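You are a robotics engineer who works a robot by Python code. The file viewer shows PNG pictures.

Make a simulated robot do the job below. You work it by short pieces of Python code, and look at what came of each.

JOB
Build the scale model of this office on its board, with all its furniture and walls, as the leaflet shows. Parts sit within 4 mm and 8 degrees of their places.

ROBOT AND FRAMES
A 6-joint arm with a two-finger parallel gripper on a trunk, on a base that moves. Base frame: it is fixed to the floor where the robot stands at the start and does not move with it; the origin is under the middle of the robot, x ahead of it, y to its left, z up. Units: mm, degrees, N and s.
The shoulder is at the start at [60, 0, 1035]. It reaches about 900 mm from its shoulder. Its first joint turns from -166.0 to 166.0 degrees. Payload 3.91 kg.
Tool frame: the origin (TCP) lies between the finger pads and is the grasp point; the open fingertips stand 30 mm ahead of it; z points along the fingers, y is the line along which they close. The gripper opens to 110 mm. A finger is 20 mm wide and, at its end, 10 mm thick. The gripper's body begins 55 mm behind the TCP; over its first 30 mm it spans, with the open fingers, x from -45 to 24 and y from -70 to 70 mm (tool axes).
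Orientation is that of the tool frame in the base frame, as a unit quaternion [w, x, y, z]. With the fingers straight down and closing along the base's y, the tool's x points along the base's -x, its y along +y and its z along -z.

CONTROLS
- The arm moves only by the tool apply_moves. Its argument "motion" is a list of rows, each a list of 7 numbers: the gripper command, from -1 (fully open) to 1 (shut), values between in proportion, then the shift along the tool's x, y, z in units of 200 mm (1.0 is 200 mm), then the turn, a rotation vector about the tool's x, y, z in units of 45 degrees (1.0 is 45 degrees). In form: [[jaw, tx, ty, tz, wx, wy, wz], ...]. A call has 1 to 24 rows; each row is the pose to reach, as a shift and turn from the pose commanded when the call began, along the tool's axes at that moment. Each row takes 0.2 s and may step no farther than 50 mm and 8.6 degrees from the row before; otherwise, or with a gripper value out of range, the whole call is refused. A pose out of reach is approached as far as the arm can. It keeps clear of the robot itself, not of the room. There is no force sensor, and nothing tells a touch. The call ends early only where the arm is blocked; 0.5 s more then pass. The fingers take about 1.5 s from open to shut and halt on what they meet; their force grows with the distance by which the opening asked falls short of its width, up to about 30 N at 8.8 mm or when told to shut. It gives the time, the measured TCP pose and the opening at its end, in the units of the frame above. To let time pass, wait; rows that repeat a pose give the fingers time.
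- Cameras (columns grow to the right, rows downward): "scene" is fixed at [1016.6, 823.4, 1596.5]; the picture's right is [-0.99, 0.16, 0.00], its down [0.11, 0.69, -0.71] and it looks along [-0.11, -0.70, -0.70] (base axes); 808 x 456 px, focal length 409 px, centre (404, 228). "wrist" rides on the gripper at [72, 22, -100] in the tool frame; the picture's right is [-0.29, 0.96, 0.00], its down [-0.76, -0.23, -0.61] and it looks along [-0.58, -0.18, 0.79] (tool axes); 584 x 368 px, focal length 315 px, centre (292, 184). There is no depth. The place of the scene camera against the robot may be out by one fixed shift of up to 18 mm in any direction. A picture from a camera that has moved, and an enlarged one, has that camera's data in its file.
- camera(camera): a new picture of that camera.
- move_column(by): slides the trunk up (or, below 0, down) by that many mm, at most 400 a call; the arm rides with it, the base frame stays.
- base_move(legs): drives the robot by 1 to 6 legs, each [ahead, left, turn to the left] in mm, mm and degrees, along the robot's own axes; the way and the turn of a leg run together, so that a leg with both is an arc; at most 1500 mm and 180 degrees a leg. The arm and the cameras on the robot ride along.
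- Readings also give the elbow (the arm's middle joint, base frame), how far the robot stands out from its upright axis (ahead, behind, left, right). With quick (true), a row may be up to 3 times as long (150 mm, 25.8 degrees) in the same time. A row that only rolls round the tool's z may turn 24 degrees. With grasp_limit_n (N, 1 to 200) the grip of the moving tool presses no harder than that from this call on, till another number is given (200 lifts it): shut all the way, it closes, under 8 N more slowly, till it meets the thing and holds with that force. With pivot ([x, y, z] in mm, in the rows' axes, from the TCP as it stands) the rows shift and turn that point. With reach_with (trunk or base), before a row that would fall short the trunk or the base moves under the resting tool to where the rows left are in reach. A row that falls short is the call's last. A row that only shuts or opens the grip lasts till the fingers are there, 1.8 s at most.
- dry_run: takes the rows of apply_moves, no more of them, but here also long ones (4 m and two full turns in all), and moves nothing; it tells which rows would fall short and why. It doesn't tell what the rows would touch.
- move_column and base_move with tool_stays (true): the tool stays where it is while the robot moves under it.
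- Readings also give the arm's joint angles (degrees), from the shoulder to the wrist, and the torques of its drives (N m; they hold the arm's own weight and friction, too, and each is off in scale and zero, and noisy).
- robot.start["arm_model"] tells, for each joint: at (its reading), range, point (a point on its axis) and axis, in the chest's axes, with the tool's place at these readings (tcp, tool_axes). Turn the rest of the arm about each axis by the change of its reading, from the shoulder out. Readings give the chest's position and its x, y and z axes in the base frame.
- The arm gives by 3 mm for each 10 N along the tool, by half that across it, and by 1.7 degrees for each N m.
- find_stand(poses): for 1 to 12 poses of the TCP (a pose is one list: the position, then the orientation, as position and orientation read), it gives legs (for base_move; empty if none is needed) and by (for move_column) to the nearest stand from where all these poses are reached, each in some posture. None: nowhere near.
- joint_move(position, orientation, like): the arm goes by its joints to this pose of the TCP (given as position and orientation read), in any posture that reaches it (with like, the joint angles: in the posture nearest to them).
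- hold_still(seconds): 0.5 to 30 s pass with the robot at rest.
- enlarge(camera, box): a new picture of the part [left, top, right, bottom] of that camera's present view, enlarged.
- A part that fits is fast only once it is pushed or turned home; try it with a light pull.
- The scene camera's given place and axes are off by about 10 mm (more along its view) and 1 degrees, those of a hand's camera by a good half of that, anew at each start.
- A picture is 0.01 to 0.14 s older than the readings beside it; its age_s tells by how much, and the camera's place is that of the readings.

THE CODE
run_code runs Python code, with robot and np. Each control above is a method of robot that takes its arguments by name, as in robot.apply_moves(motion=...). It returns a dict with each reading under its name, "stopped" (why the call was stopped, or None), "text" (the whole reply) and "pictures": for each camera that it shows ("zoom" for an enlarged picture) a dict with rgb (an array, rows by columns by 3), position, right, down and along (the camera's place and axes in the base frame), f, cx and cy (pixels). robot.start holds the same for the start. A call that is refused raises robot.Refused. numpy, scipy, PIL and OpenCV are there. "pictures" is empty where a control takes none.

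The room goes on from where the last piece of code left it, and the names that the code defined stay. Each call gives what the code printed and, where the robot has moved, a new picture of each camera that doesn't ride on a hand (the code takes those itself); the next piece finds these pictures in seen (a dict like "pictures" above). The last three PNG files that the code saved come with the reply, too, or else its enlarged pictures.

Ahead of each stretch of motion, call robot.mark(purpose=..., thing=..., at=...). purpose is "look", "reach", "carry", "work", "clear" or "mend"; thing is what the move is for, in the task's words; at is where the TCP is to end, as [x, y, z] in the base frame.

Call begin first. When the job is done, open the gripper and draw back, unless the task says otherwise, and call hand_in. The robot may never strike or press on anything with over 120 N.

Request:
begin()

```text
The code runs in /workdir/runs/start0.
time_s: 0.0
position: [248.8, -310.3, 1065.1]
orientation: [0.0, 0.0, 1.0, 0.0]
width: 110.1
joint angles: [58.8, 12.6, 0.0, 94.3, 0.0, 73.0, -58.8]
joint torques: [-0.53, -8.32, -0.05, -9.53, -0.11, -0.14, 0.09]
elbow: [86.8, -44.3, 1397.7]
trunk travel left (down, up): [-475.0, 115.0]
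robot x, y, heading: [-2.8, 0.0, 0.1]
stands out: [301.0, 296.0, 296.0, 381.0]
chest position: [-0.2, 0.9, 1033.6]
chest axes: [[1.0, 0.0, -0.0001], [0.0, 1.0, 0.0001], [0.0001, -0.0001, 1.0]]
at 0 s; pictures: scene
```

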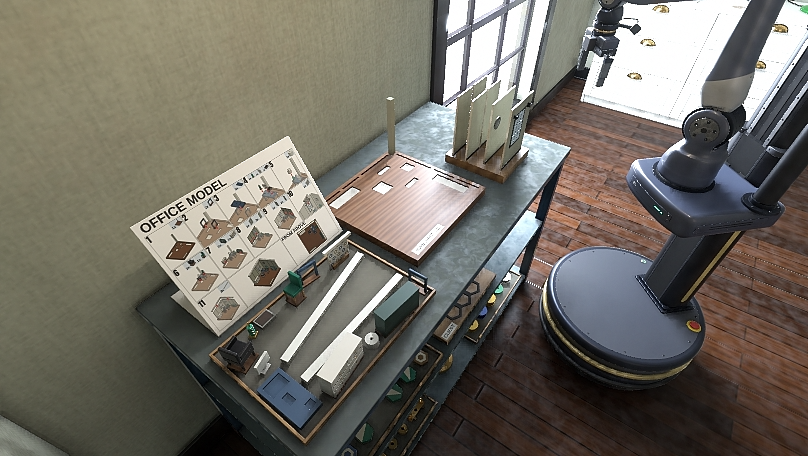

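```python
import json
from PIL import Image
print({k:v for k,v in robot.start.items() if k not in('pictures',)})
def save(p,name):
    Image.fromarray(np.asarray(p['rgb']).astype(np.uint8)).save(name)
r=robot.enlarge(camera='scene',box=[125,125,355,345]); 
p=r['pictures']['zoom']; print(p['rgb'].shape,{k:v for k,v in p.items() if k!='rgb'}); save(p,'leaf.png')
r=robot.enlarge(camera='scene',box=[200,225,440,450]); save(r['pictures']['zoom'],'tray.png')
r=robot.enlarge(camera='scene',box=[320,60,560,275]); save(r['pictures']['zoom'],'board.png')
```

```text
{'stopped': None, 'text': 'time_s: 0.0\nposition: [248.8, -310.3, 1065.1]\norientation: [0.0, 0.0, 1.0, 0.0]\nwidth: 110.1\njoint angles: [58.8, 12.6, 0.0, 94.3, 0.0, 73.0, -58.8]\njoint torques: [-0.53, -8.32, -0.05, -9.53, -0.11, -0.14, 0.09]\nelbow: [86.8, -44.3, 1397.7]\ntrunk travel left (down, up): [-475.0, 115.0]\nrobot x, y, heading: [-2.8, 0.0, 0.1]\nstands out: [301.0, 296.0, 296.0, 381.0]\nchest position: [-0.2, 0.9, 1033.6]\nchest axes: [[1.0, 0.0, -0.0001], [0.0, 1.0, 0.0001], [0.0001, -0.0001, 1.0]]', 'time_s': 0.0, 'position': [248.8, -310.3, 1065.1], 'orientation': [0.0, 0.0, 1.0, 0.0], 'width': 110.1, 'joint angles': [58.8, 12.6, 0.0, 94.3, 0.0, 73.0, -58.8], 'joint torques': [-0.53, -8.32, -0.05, -9.53, -0.11, -0.14, 0.09], 'elbow': [86.8, -44.3, 1397.7], 'trunk travel left (down, up)': [-475.0, 115.0], 'robot x, y, heading': [-2.8, 0.0, 0.1], 'stands out': [301.0, 296.0, 296.0, 381.0], 'chest position': [-0.2, 0.9, 1033.6], 'chest axes': [[1.0, 0.0, -0.0001], [0.0, 1.0, 0.0001], [0.0001, -0.0001, 1.0]], 'arm_model': {'at': [58.79, 12.65, 0.0, 94.34, 0.0, 73.02, -58.79], 'range': [[-164.0, 164.0], [-84.0, 118.0], [0.0, 0.0], [2.0, 152.0], [-164.0, 164.0], [-115.0, 115.0], [-172.0, 172.0]], 'point': [[59.9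, 0.1, -165.5], [59.9, 0.1, 0.2], [72.3, -20.3, 106.7], [86.0, -43.0, 361.9], [134.8, -123.4, 301.8], [248.0, -310.3, 235.1], [248.0, -310.3, 165.1]], 'axis': [[0.0001, -0.0001, -1.0], [0.8553, 0.5182, 0.0], [0.0, 0.0, 0.0], [0.8553, 0.5182, 0.0], [0.4956, -0.818, -0.292], [0.8552, 0.5182, -0.0001], [0.0, -0.0001, -1.0]], 'slides': [False, False, False, False, False, False, False], 'tcp': [248.0, -310.3, 30.1], 'tool_axes': [[-1.0, -0.0001, 0.0], [-0.0001, 1.0, -0.0001], [0.0, -0.0001, -1.0]]}}
(456, 808, 3) {'position': array([1016.6,  823.4, 1596.5]), 'right': array([-0.9871,  0.1601,  0.    ]), 'down': array([ 0.1122,  0.6918, -0.7133]), 'along': array([-0.1142, -0.7041, -0.7008]), 'f': 848.3, 'cx': 743.9, 'cy': 213.5, 'age_s': 0.019}
at 0 s; pictures: leaf.png, tray.png, board.png
```

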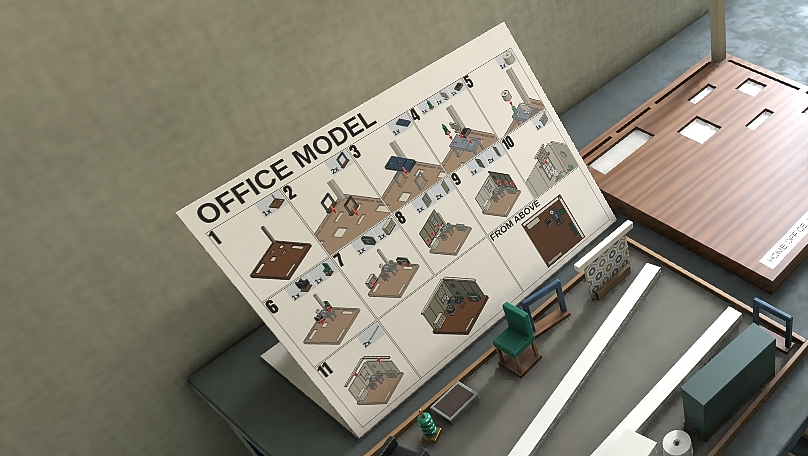

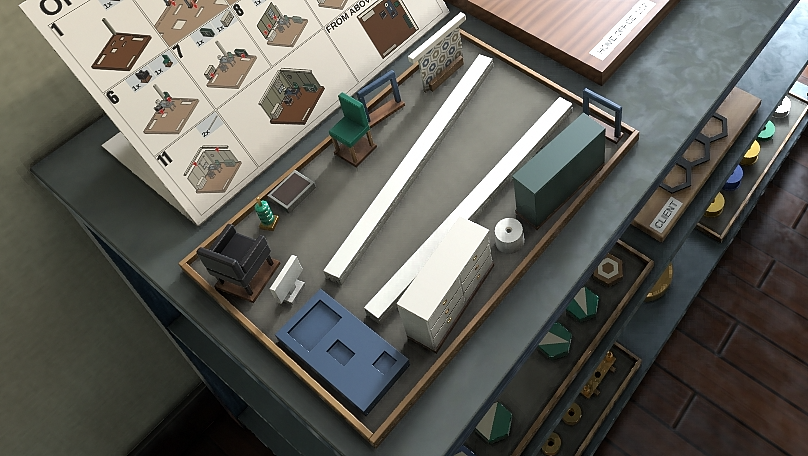

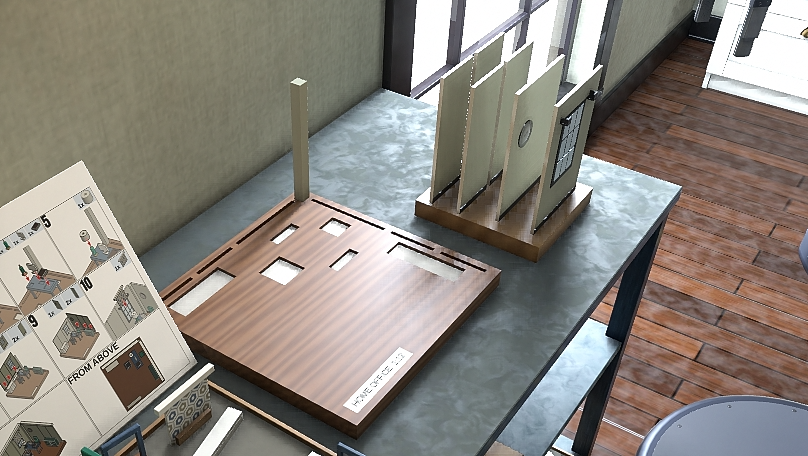

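```python
import cv2
S=robot.camera(camera='scene')['pictures']['scene']
print({k:v for k,v in S.items() if k!='rgb'})
def mosaic(cam,x0,y0,x1,y1,k=6):
    base=robot.camera(camera=cam)['pictures'][cam]
    H,W=base['rgb'].shape[:2]
    bw,bh=W/k,H/k
    out=np.zeros((int((y1-y0)*k),int((x1-x0)*k),3),np.uint8)
    y=y0
    while y<y1:
        x=x0
        while x<x1:
            xx=min(x,W-bw); yy=min(y,H-bh)
            p=robot.enlarge(camera=cam,box=[xx,yy,xx+bw,yy+bh])['pictures']['zoom']
            s=p['f']/base['f']
            # zoom px -> base px: (u-cx)/s+cx0
            M=np.array([[k/s,0,(base['cx']-p['cx']/s-x0)*k],[0,k/s,(base['cy']-p['cy']/s-y0)*k]])
            # pixel-centre convention
            M[:,2]+=0.5*k/s-0.5
            im=cv2.warpAffine(p['rgb'],M,(out.shape[1],out.shape[0]),flags=cv2.INTER_LINEAR)
            m=cv2.warpAffine(np.ones(p['rgb'].shape[:2],np.uint8)*255,M,(out.shape[1],out.shape[0]),flags=cv2.INTER_LINEAR)>254
            out[m]=im[m]
            x+=bw-4
        y+=bh-4
    d=dict(base); d['rgb']=out; d['f']=base['f']*k; d['cx']=(base['cx']-x0)*k; d['cy']=(base['cy']-y0)*k
    return d
SM=mosaic('scene',120,60,580,456)
print(SM['rgb'].shape)
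save(SM,'SM.png')
src=np.float32([[131,227],[289,136],[346,235],[218,335]])
src=(src-[120,60])*6
dst=np.float32([[0,0],[2000,0],[2000,1400],[0,1400]])
Hh=cv2.getPerspectiveTransform(np.float32(src),dst)
L=cv2.warpPerspective(SM['rgb'],Hh,(2000,1400),flags=cv2.INTER_CUBIC)
Image.fromarray(L).save('L.png')
```

```text
{'position': array([1016.6,  823.4, 1596.5]), 'right': array([-0.9871,  0.1601,  0.    ]), 'down': array([ 0.1122,  0.6918, -0.7133]), 'along': array([-0.1142, -0.7041, -0.7008]), 'f': 409.3, 'cx': 404.0, 'cy': 228.0, 'age_s': 0.019}
(2376, 2760, 3)
at 0 s; pictures: L.png
```

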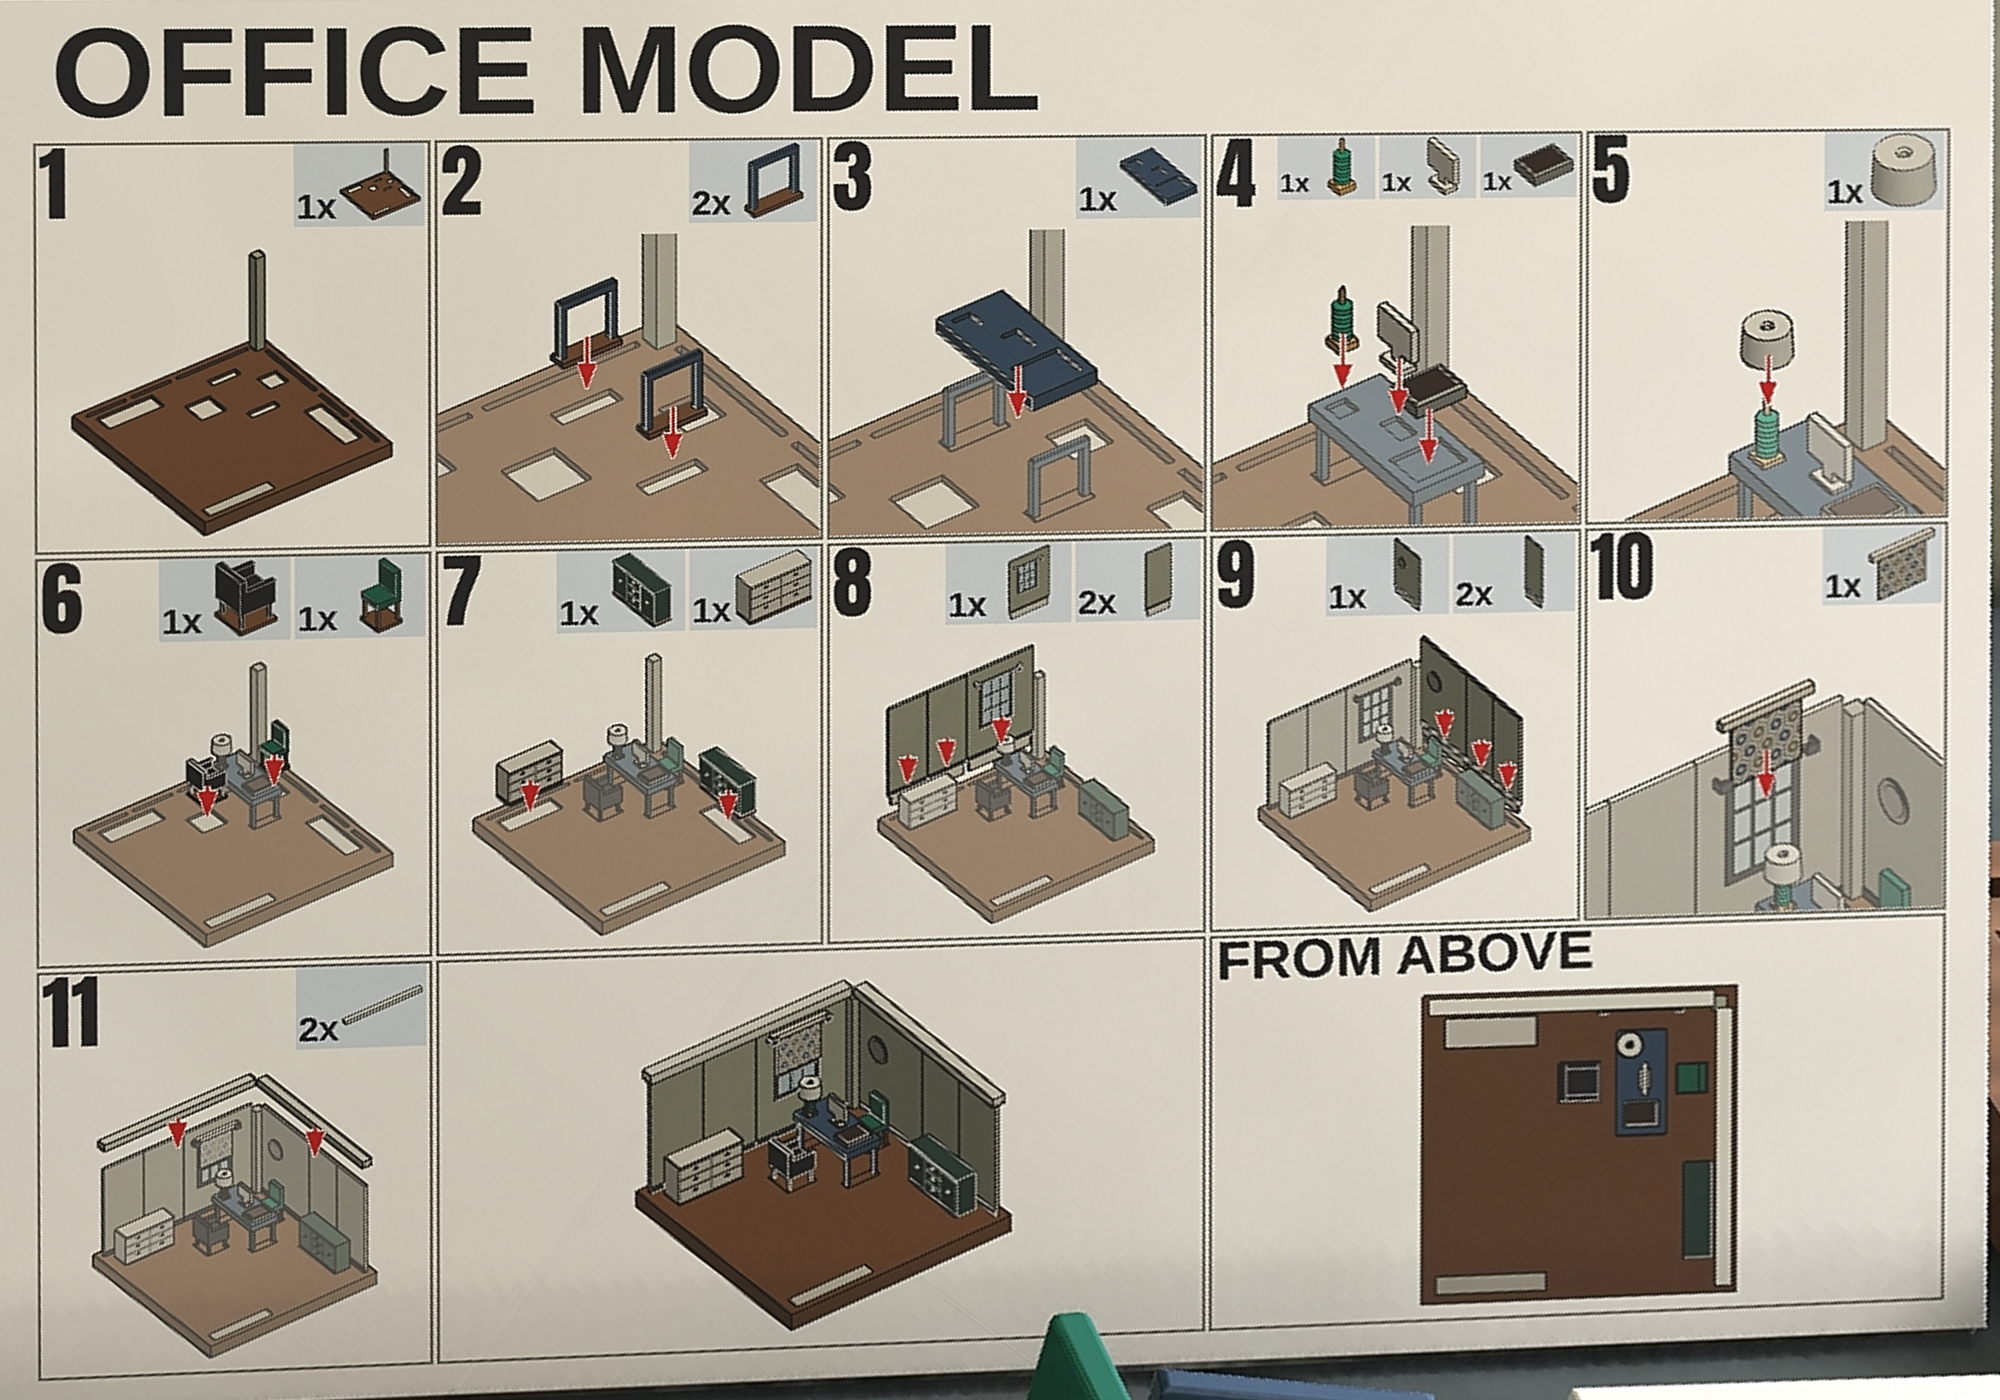

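```python
def crop(p,box,name,k=1):
    x0,y0,x1,y1=[int(v) for v in box]
    im=p['rgb'][y0:y1,x0:x1]
    if k!=1: im=cv2.resize(im,None,fx=k,fy=k,interpolation=cv2.INTER_CUBIC)
    Image.fromarray(im).save(name)
crop(SM,[480,1000,1960,2340],'a.png')
crop(SM,[1200,50,2660,1280],'b.png')
```

```text
at 0 s; pictures: a.png, b.png
```

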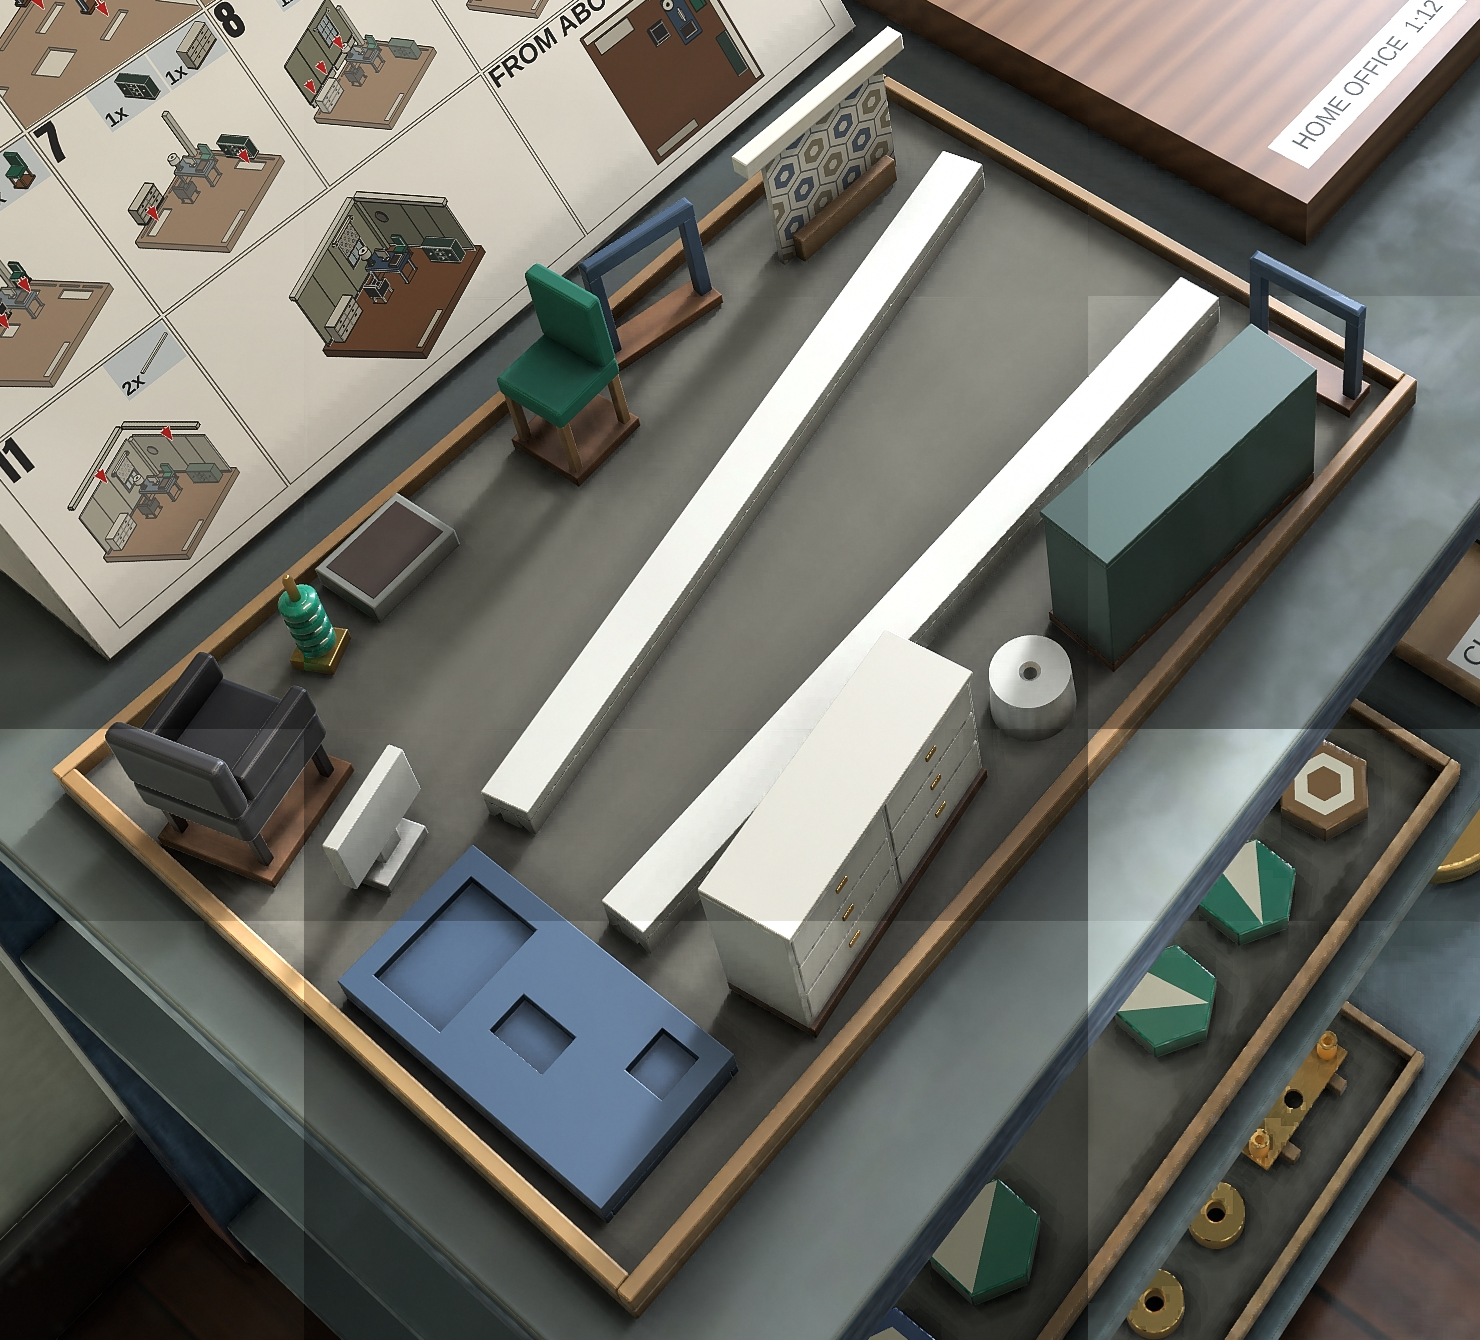

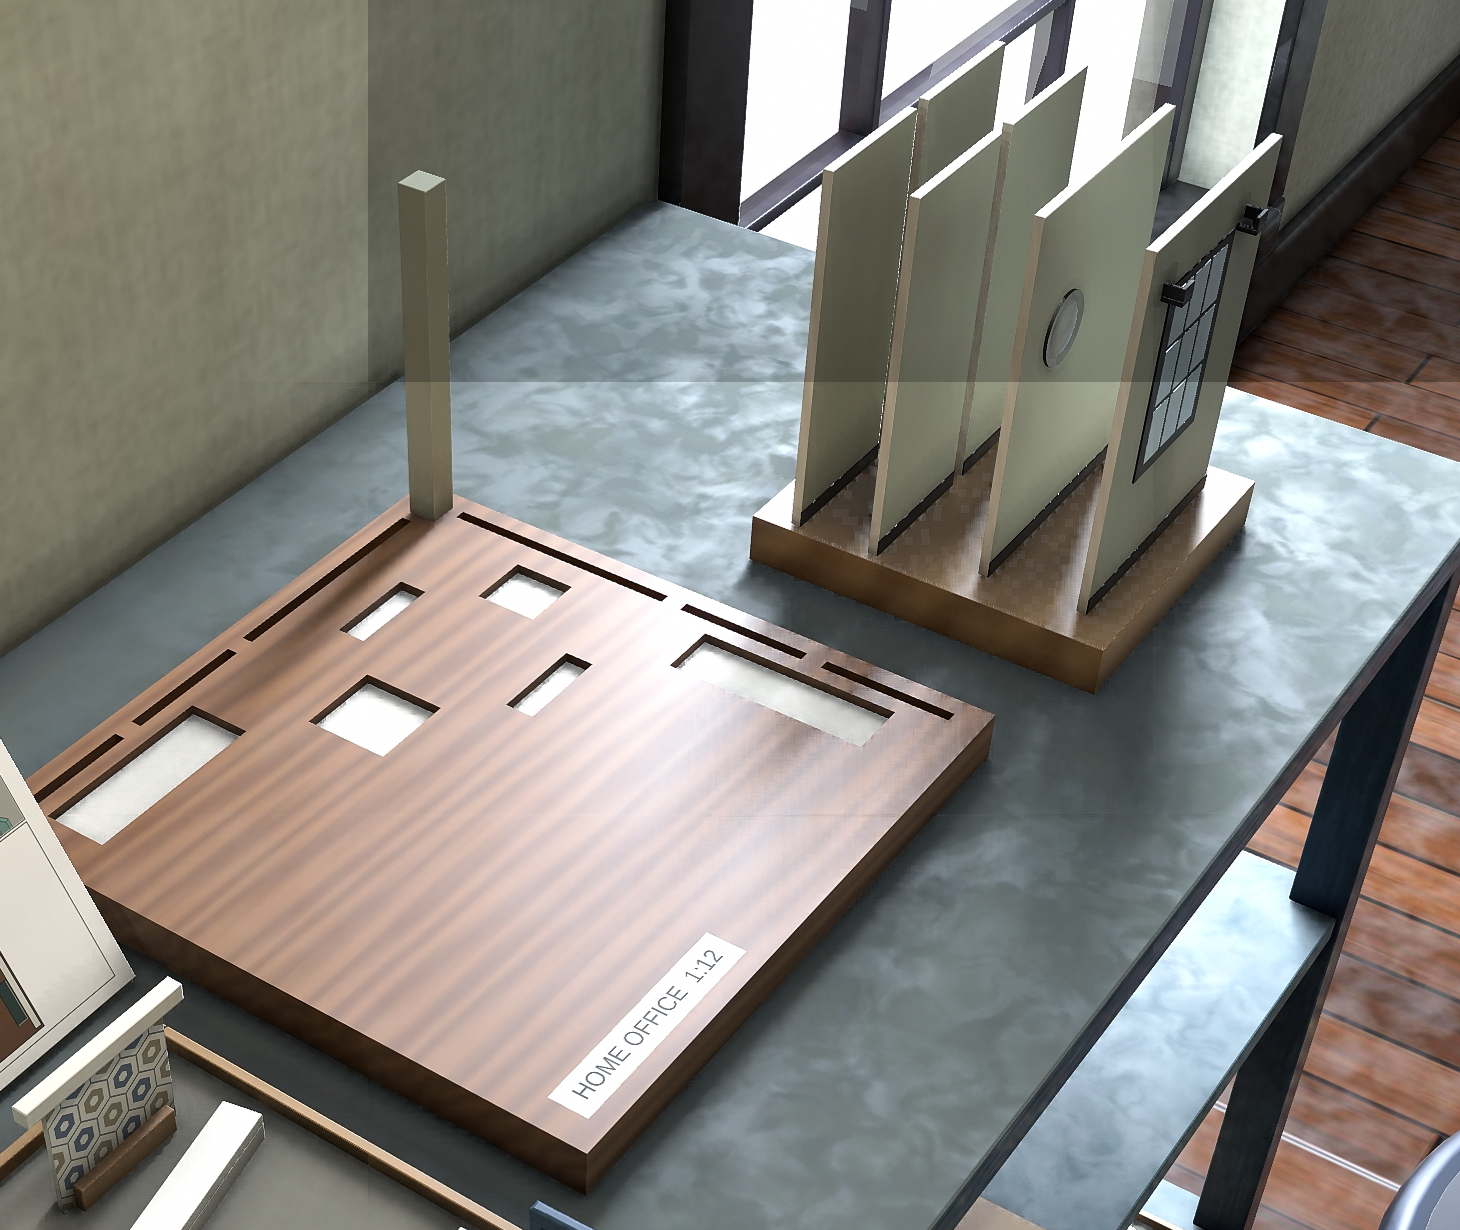

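```python
W0=robot.camera(camera='wrist')['pictures']['wrist']
print({k:v for k,v in W0.items() if k!='rgb'})
W0m=mosaic('wrist',0,0,584,368,k=3)
save(W0m,'a.png')
```

```text
{'position': array([ 176.7, -288.6, 1163.3]), 'right': array([ 2.896e-01,  9.572e-01, -3.000e-04]), 'down': array([ 0.7605, -0.2298,  0.6072]), 'along': array([ 0.5812, -0.1761, -0.7945]), 'f': 315.0, 'cx': 292.0, 'cy': 184.0, 'age_s': 0.028}
at 0 s; pictures: a.png
```

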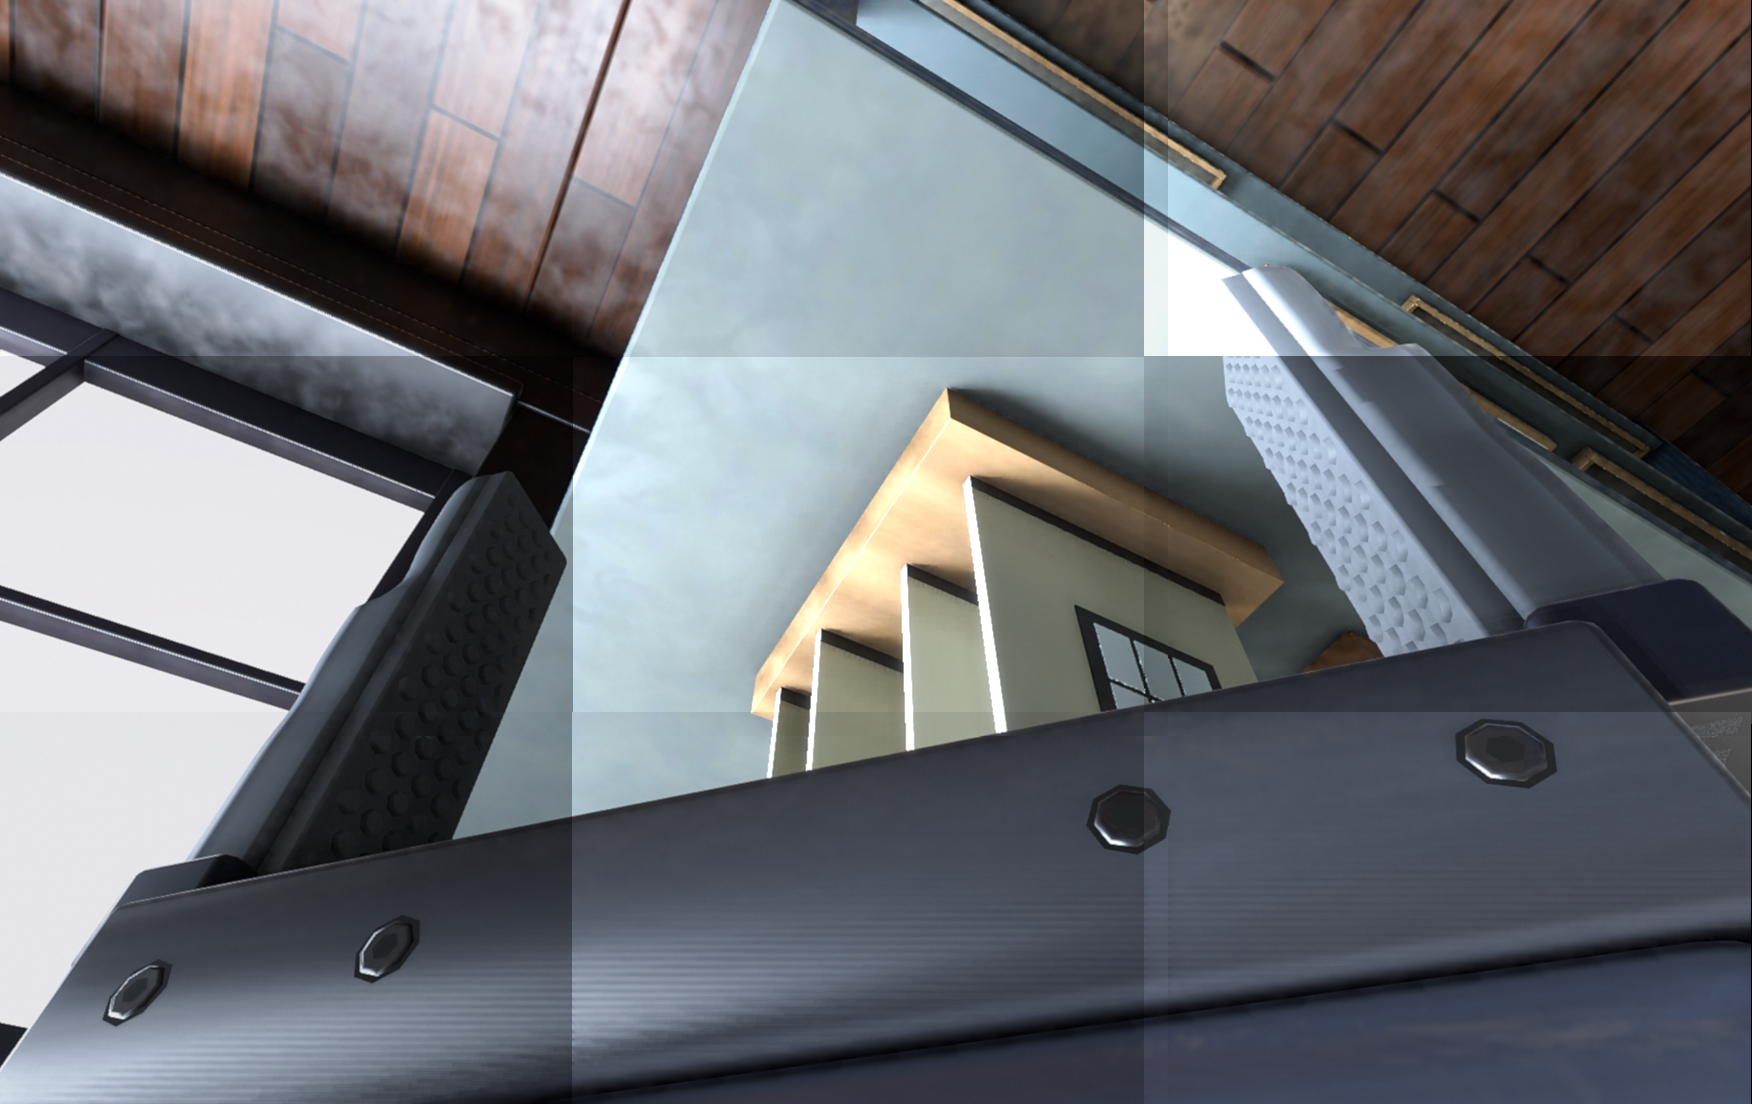

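```python
np.set_printoptions(precision=1,suppress=True,linewidth=160)
def ray(p,u,v):
    d=np.array(p['along'])+np.array(p['right'])*(u-p['cx'])/p['f']+np.array(p['down'])*(v-p['cy'])/p['f']
    return np.array(p['position'],float),d/np.linalg.norm(d)
def onz(p,u,v,z):
    o,d=ray(p,u,v); return o+d*(z-o[2])/d[2]
def proj(p,X):
    X=np.asarray(X,float)-p['position']; w=X@p['along']
    return np.stack([p['cx']+p['f']*(X@p['right'])/w,p['cy']+p['f']*(X@p['down'])/w],-1)
def tri(obs):
    A=np.zeros((3,3));b=np.zeros(3);rs=[]
    for p,u,v in obs:
        o,d=ray(p,u,v);M=np.eye(3)-np.outer(d,d);A+=M;b+=M@o;rs.append((o,M))
    X=np.linalg.solve(A,b); return X,[round(float(np.linalg.norm(M@(X-o))),2) for o,M in rs]
print(tri([(W0m,948,392),(SM,1254+1200,483+50)]))
print(tri([(W0m,1283,582),(SM,1103+1200,648+50)]))
print(tri([(W0m,968,478),(SM,1206+1200,478+50)]))
print(tri([(W0m,1076,606),(SM,1193+1200,424+50)]))
for z in (740,760,780):
    print(z)
    for n,(u,v) in dict(b_fl=(588,1153),b_fr=(995,716),b_br=(435,485)).items(): print(n,onz(SM,u+1200,v+50,z+22))
    for n,(u,v) in dict(t1=(55,770),t2=(632,1298),t3=(1415,380),t4=(886,78)).items(): print(n,onz(SM,u+480,v+1000,z+15))
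    for n,(u,v) in dict(T1=(571,147),T2=(430,101),T3=(136,305)).items(): print(n,onz(S,u,v,z))
```

```text
(array([ 381.4, -317.8,  780.3]), [2.56, 2.56])
(array([ 528.4, -176.3,  787.2]), [2.38, 2.38])
(array([ 417.6, -316.1,  792. ]), [1.71, 1.71])
(array([ 452.3, -281.3,  854.7]), [2.95, 2.95])
740
b_fl [863.4 114.2 762. ]
b_fr [ 589.6 -156.4  762. ]
b_br [ 856.5 -423.5  762. ]
t1 [1372.9  307.2  755. ]
t2 [1159.5  526.6  755. ]
t3 [835.6 212.9 755. ]
t4 [1045.6   -0.9  755. ]
T1 [ 191.5 -363.7  740. ]
T2 [ 638.4 -799.6  740. ]
T3 [1584.1  127.1  740. ]
760
b_fl [867.1 131.2 782. ]
b_fr [ 599.8 -132.9  782. ]
b_br [ 860.4 -393.6  782. ]
t1 [1364.5  319.5  775. ]
t2 [1156.1  533.7  775. ]
t3 [839.9 227.4 775. ]
t4 [1044.9   18.7  775. ]
T1 [ 210.7 -336.   760. ]
T2 [ 647.2 -761.7  760. ]
T3 [1570.8  143.4  760. ]
780
b_fl [870.7 148.2 802. ]
b_fr [ 610.1 -109.4  802. ]
b_br [ 864.2 -363.7  802. ]
t1 [1356.   331.7  795. ]
t2 [1152.7  540.7  795. ]
t3 [844.2 241.9 795. ]
t4 [1044.2   38.3  795. ]
T1 [ 230.  -308.3  780. ]
T2 [ 656.1 -723.8  780. ]
T3 [1557.6  159.6  780. ]
at 0 s; pictures: none, as the robot has not moved
```

```python
SM2=mosaic('scene',480,0,808,400,k=4)
save(SM2,'a.png')
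```

```text
at 0 s; pictures: a.png
```

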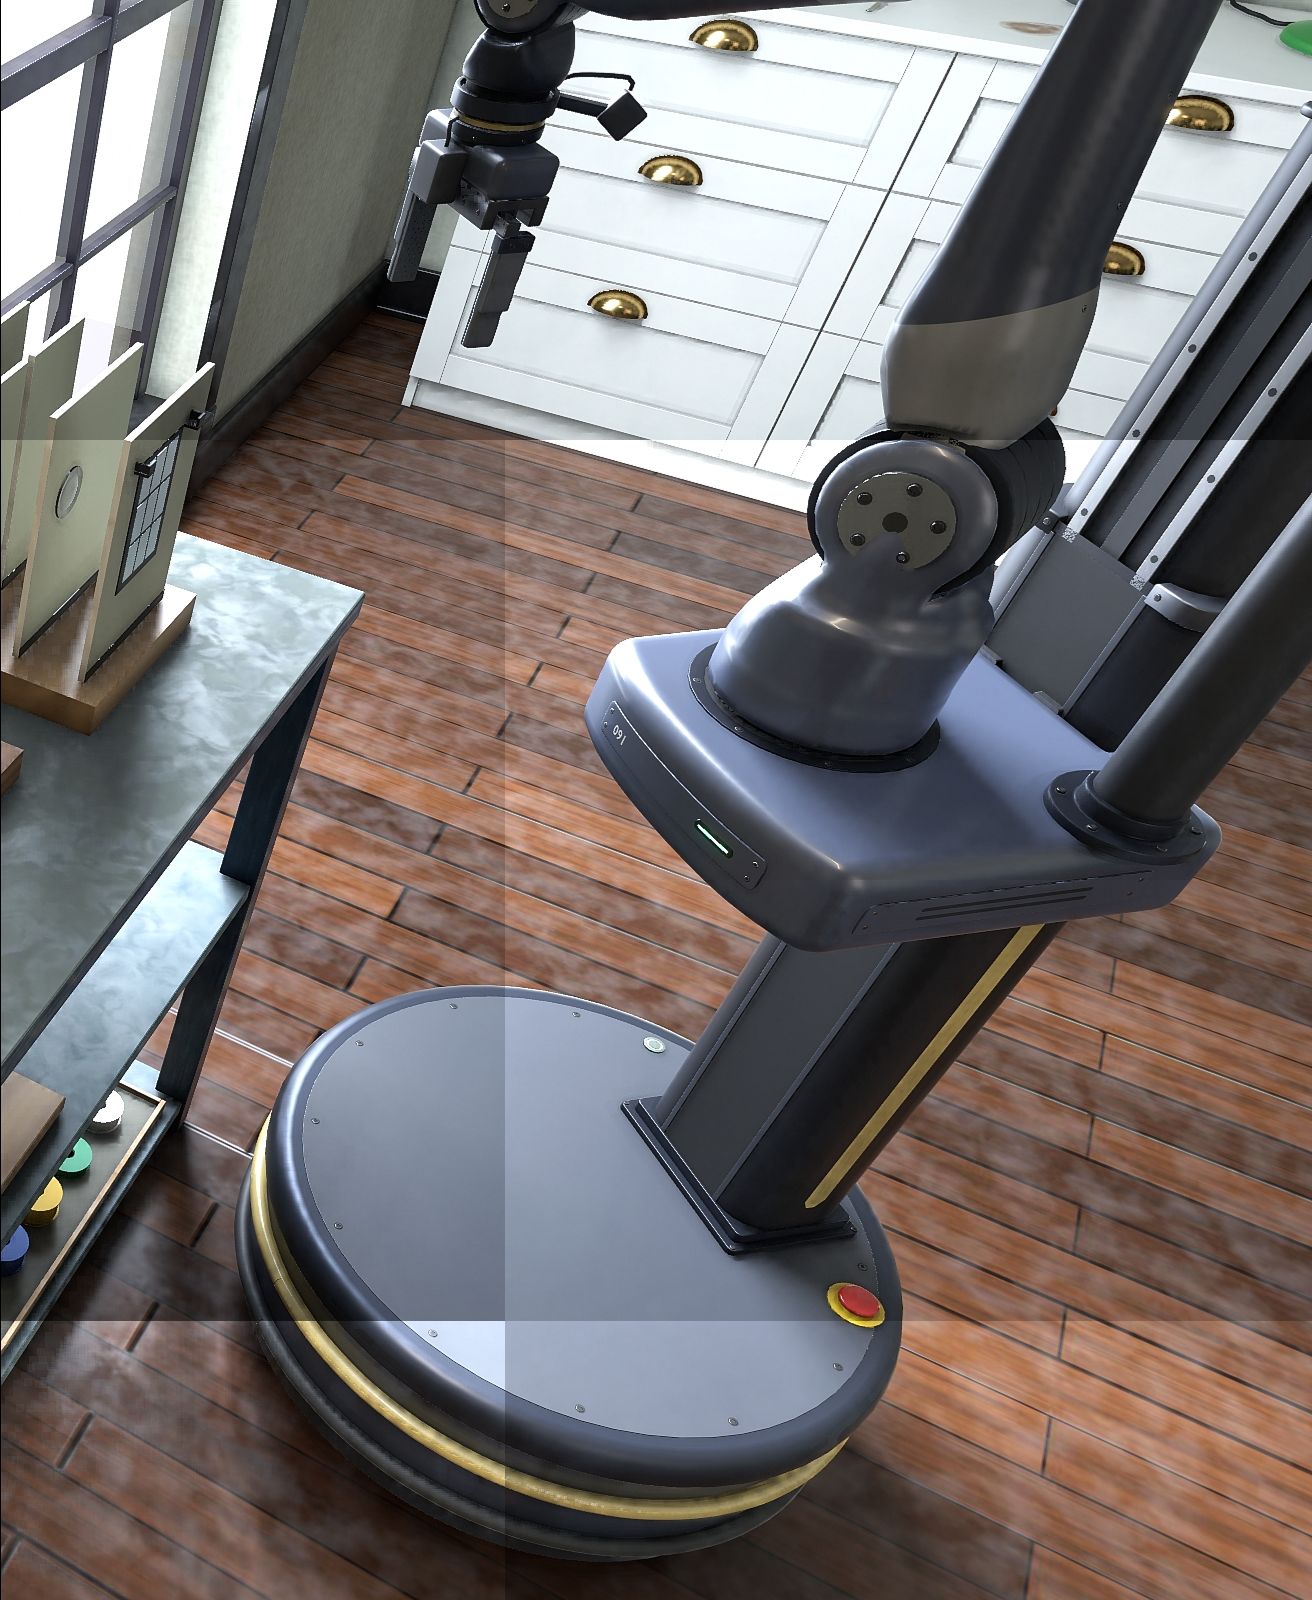

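```python
from scipy.optimize import least_squares
from scipy.spatial.transform import Rotation as Rot
def adj(p,rv,t):
    R=Rot.from_rotvec(np.radians(rv)).as_matrix()
    q=dict(p)
    for k in('right','down','along'): q[k]=R@np.array(p[k])
    q['position']=np.array(p['position'])+t
    return q
def res0(x,pr=False):
    a=adj(SM,x[:3],x[3:6]); a2=adj(SM2,x[:3],x[3:6]); zt,zb,zr=x[6:9]
    B=lambda u,v,z:onz(a,u+1200,v+50,z)
    A=lambda u,v,z:onz(a,u+480,v+1000,z)
    r=[]
    fl,fr,br=B(588,1153,zb),B(995,716,zb),B(435,485,zb)
    e1=fl-fr;e2=br-fr
    r.append(e1@e2/np.linalg.norm(e1)/1.5)
    t=[A(55,770,zt+15),A(632,1298,zt+15),A(1415,380,zt+15),A(886,78,zt+15)]
    r+=list((t[0]+t[2]-t[1]-t[3])[:2]/2); r.append((t[0]-t[1])@(t[2]-t[1])/450/2)
    # post vertical
    pb=B(433,520,zb); o,d=ray(a,423+1200,192+50); n=np.cross(d,[0,0,1]);n/=np.linalg.norm(n); r.append((pb-o)@n/0.7)
    # table leg
    T1=onz(a2,364,592,zt); F=onz(a2,183,1128,0); r+=list((T1-F)[:2]/10)
    # board thickness
    r+=list((B(588,1195,zt)-fl)[:2]/1)
    r+=list((B(1097,693,zt)-B(1103,648,zr))[:2]/1)
    # fingers
    r+=list((proj(a2,[258.8,-310.3+65,1035])-[462,345])/3); r+=list((proj(a2,[258.8,-310.3-55,1035])-[388,277])/3)
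    for (u,v),(uu,vv) in [((948,392),(1254,483)),((1283,582),(1103,648)),((757,680),(752,517))][:2]:
        r+=list((onz(W0m,u,v,zr)-B(uu,vv,zr))[:2]/5)
    r+=list((onz(W0m,772,0,zt)-T1)[:2]/40)
    r+=list(x[:3]/1.0)+list(x[3:6]/10)
    if pr:
        print('board',fl,fr,br,np.linalg.norm(e1),np.linalg.norm(e2),np.degrees(np.arctan2(e1[1],e1[0])))
        print('tray',t); print('T1',T1,F); print(np.array(r))
        T4=A(905,1340,zt); print(T4,np.degrees(np.arctan2(*(T4-T1)[1::-1])))
    return r
s=least_squares(res0,[0,0,0,0,0,0,760,780,785]); print(s.x); res0(s.x,True);
```

```text
[ -0.4  -0.1  -0.3  -2.4  -8.4 -13.2 756.9 784.8 786.7]
board [864.5 128.1 784.8] [ 599.  -132.4  784.8] [ 854.4 -394.4  784.8] 371.92826297225656 365.94762702169817 44.45901888484974
tray [array([1358.1,  307.6,  771.9]), array([1152.2,  521.9,  771.9]), array([837.1, 219.1, 771.9]), array([1039.4,    9.3,  771.9])]
T1 [ 210.1 -334.5  756.9] [ 224.9 -321.8   -0. ]
[-0.8  1.8 -2.2  0.   0.8 -1.5 -1.3 -0.6  0.1 -1.4  1.  -0.   0.1 -0.2  0.6 -1.9 -0.5  1.2 -0.2  0.1 -0.2 -0.4 -0.1 -0.3 -0.2 -0.8 -1.3]
[1071.1  542.9  756.9] 45.539440682423056
at 0 s; pictures: none, as the robot has not moved
```

```python
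c=np.sqrt(.5)
U=np.array([c,c,0]); Wd=np.array([c,-c,0]); Z=np.array([0,0,1.])
def tb(u,w,z): return U*u+Wd*w+Z*z
def bt(P): P=np.asarray(P,float); return np.stack([P@U,P@Wd,P[...,2]],-1)
def Rdown(yaw):
    # yaw: heading (deg, base frame) of the tool's -x axis; 0 = start pose
    return Rot.from_euler('z',yaw,degrees=True).as_matrix()@np.diag([-1.,1,-1])
def quat(R):
    q=Rot.from_matrix(R).as_quat(); return [float(q[3]),float(q[0]),float(q[1]),float(q[2])]
def q2R(q): return Rot.from_quat([q[1],q[2],q[3],q[0]]).as_matrix()
for (u,w,z,yaw) in [(430,867,970,45),(430,850,970,45),(430,830,970,45),(430,800,970,45),(430,780,850,45),(1150,700,820,45)]:
    r=robot.find_stand(poses=[list(map(float,tb(u,w,z)))+quat(Rdown(yaw))])
    print(u,w,z,r['text'])
a=adj(SM,s.x[:3],s.x[3:6])
for n,(u,v) in dict(s0=(405,521),s1=(248,639),s2=(232,652),s3=(136,723),r0=(462,516),r1=(665,598),r2=(683,607),r3=(804,656),r4=(824,665),r5=(952,716),tr1=(383,611),tr2=(550,684),ch=(525,591),arm=(375,714),dr=(145,775),sb=(783,688)).items(): print(n,bt(onz(a,u+1200,v+50,785)))
```

```text
430 867 970 legs: None
by: None
430 850 970 legs: None
by: None
430 830 970 legs: None
by: None
430 800 970 legs: None
by: None
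430 780 850 legs: None
by: None
1150 700 820 legs: [[750.0, 675.0, 0.0]]
by: 0.0
s0 [365.1 874.8 785. ]
s1 [503.2 876.4 785. ]
s2 [517.1 876.  785. ]
s3 [592.5 877.5 785. ]
r0 [342.2 851.2 785. ]
r1 [341.9 713.1 785. ]
r2 [343.3 700.5 785. ]
r3 [343.2 624.  785. ]
r4 [343.9 611.4 785. ]
r5 [343.1 535.3 785. ]
tr1 [441.  832.4 785. ]
tr2 [441.5 721.  785. ]
ch [381.  779.7 785. ]
arm [515.  780.9 785. ]
dr [621.4 845.7 785. ]
sb [373.5 619.  785. ]
at 0 s; pictures: scene
```

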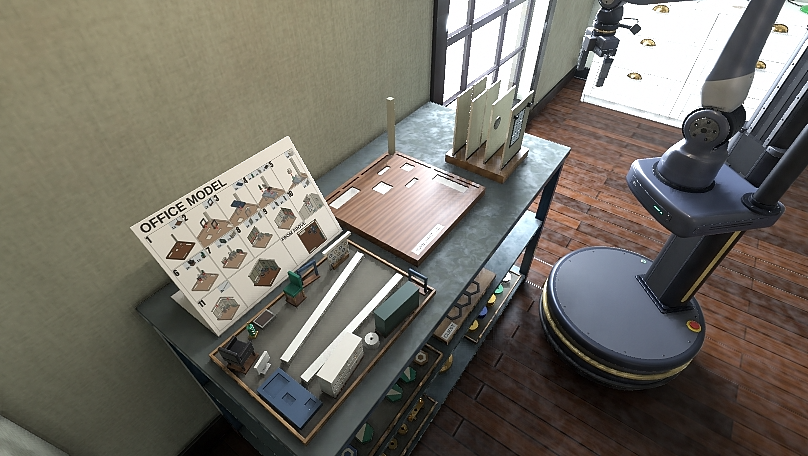

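```python
cur=dict(robot.start)
def rows_to(P0,R0,poses,jaw=-1):
    out=[]
    for P,R in poses:
        t=R0.T@(np.asarray(P)-P0)/200; w=np.degrees(Rot.from_matrix(R0.T@R).as_rotvec())/45
        out.append([jaw]+list(map(float,t))+list(map(float,w)))
    return out
P0=np.array(cur['position']);R0=q2R(cur['orientation'])
for d in (660,680,690,695,700,710):
    r=robot.dry_run(motion=rows_to(P0,R0,[([60+d,0,830],R0)]))
    print(d,r['text'])
print(r.keys())
```

```text
660 every row is in reach
680 every row is in reach
690 every row is in reach
695 every row is in reach
700 every row is in reach
710 would fall short: row 1 (row 1: joint 3 at its end (1 is at the shoulder); short by 13.0 mm and 0.0 degrees; no clear posture reaches the last pose from here; it does with the base 100.0 mm ahead and 0.0 to the left; it does with the tool turned by [21.0, -21.0, 0.0] degrees about the base axes; with reach_with the robot looks for a place from which the rows are in reach)
dict_keys(['stopped', 'text', 'would fall short', 'pictures'])
at 0 s; pictures: scene
```

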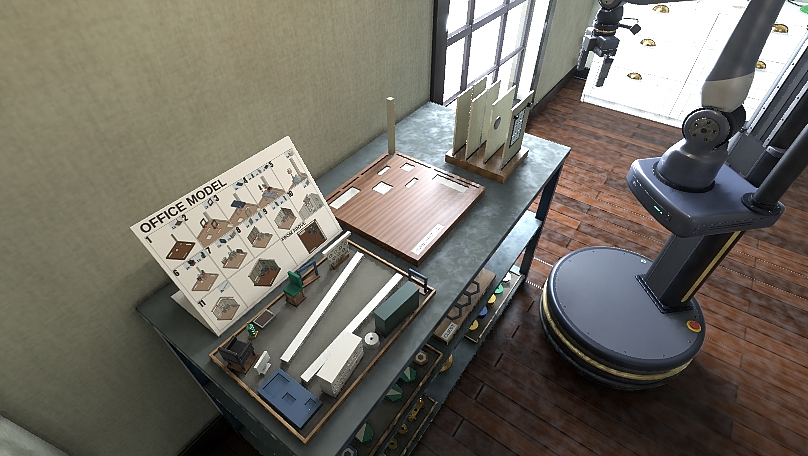

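```python
LOG=[]
def upd(r):
    global cur
    cur=r; LOG.append({k:v for k,v in r.items() if k not in('pictures','text')})
    return r
def pose(): return np.array(cur['position'],float),q2R(cur['orientation'])
def show():
    P,R=pose(); b=cur['robot x, y, heading']
    print('t',cur['time_s'],'TCP uwz',bt(P),'width',cur['width'],'base uw',bt(np.array([b[0],b[1],0]))[:2],b[2],'chest',bt(np.array(cur['chest position'])),'q',cur['joint angles'],'stopped',cur['stopped'])
def base_to(u,w,head=-45,**kw):
    b=cur['robot x, y, heading']; ch=np.array(cur['chest position'])
    D=tb(u,w,0)[:2]-ch[:2]; h=np.radians(b[2])
    D=np.array([[np.cos(h),np.sin(h)],[-np.sin(h),np.cos(h)]])@D
    th=np.radians(head-b[2])
    if abs(th)>1e-3:
        V=np.array([[np.sin(th),-(1-np.cos(th))],[1-np.cos(th),np.sin(th)]])/th; D=np.linalg.solve(V,D)
    r=upd(robot.base_move(legs=[[float(D[0]),float(D[1]),float(np.degrees(th))]],**kw)); show(); return r
robot.mark(purpose='reach',thing='desk leg frame',at=list(map(float,tb(290,280,1065))))
r=base_to(600,30); print(r['text'])
VIEWS={}
def shot(name,k=3,box=(0,0,584,300)):
    m=mosaic('wrist',*box,k=k); m['tcp']=pose(); m['width']=cur['width']; VIEWS[name]=m; return m
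m=shot('v1'); save(m,'a.png')
VIEWS['v0']=W0m; W0m['tcp']=(np.array(robot.start['position']),q2R(robot.start['orientation']))
for n in('v0','v1'):
    m=VIEWS[n];P,R=m['tcp']; print(R.T@(m['position']-P),np.round(R.T@np.stack([m['right'],m['down'],m['along']],1),4).tolist())
```

```text
t 3.5 TCP uwz [ 285.2  279.  1064.7] width 110.1 base uw [600.3  40.5] -46.8 chest [ 603.4   41.2 1034.4] q [58.8, 12.6, 0.0, 94.3, 0.0, 73.0, -58.8] stopped None
time_s: 3.5
position: [398.9, 4.4, 1064.7]
orientation: [0.0, 0.397, 0.918, 0.0]
width: 110.1
joint angles: [58.8, 12.6, 0.0, 94.3, 0.0, 73.0, -58.8]
joint torques: [-0.45, -7.96, 0.04, -9.8, -0.09, -0.08, 0.05]
elbow: [481.2, 304.6, 1400.6]
trunk travel left (down, up): [-475.0, 115.0]
robot x, y, heading: [453.1, 395.8, -46.8]
stands out: [301.0, 296.0, 296.0, 381.0]
chest position: [455.8, 397.5, 1034.4]
chest axes: [[0.6849, -0.7286, 0.0], [0.7286, 0.6849, 0.0002], [-0.0002, -0.0001, 1.0]]
[ 72.1  21.7 -98.2] [[-0.2896, -0.7605, -0.5812], [0.9572, -0.2298, -0.1761], [0.0003, -0.6072, 0.7945]]
[  71.7   22.5 -100.6] [[-0.2897, -0.7598, -0.5821], [0.9571, -0.2293, -0.1771], [0.001, -0.6084, 0.7937]]
at 4 s; pictures: scene, a.png
```

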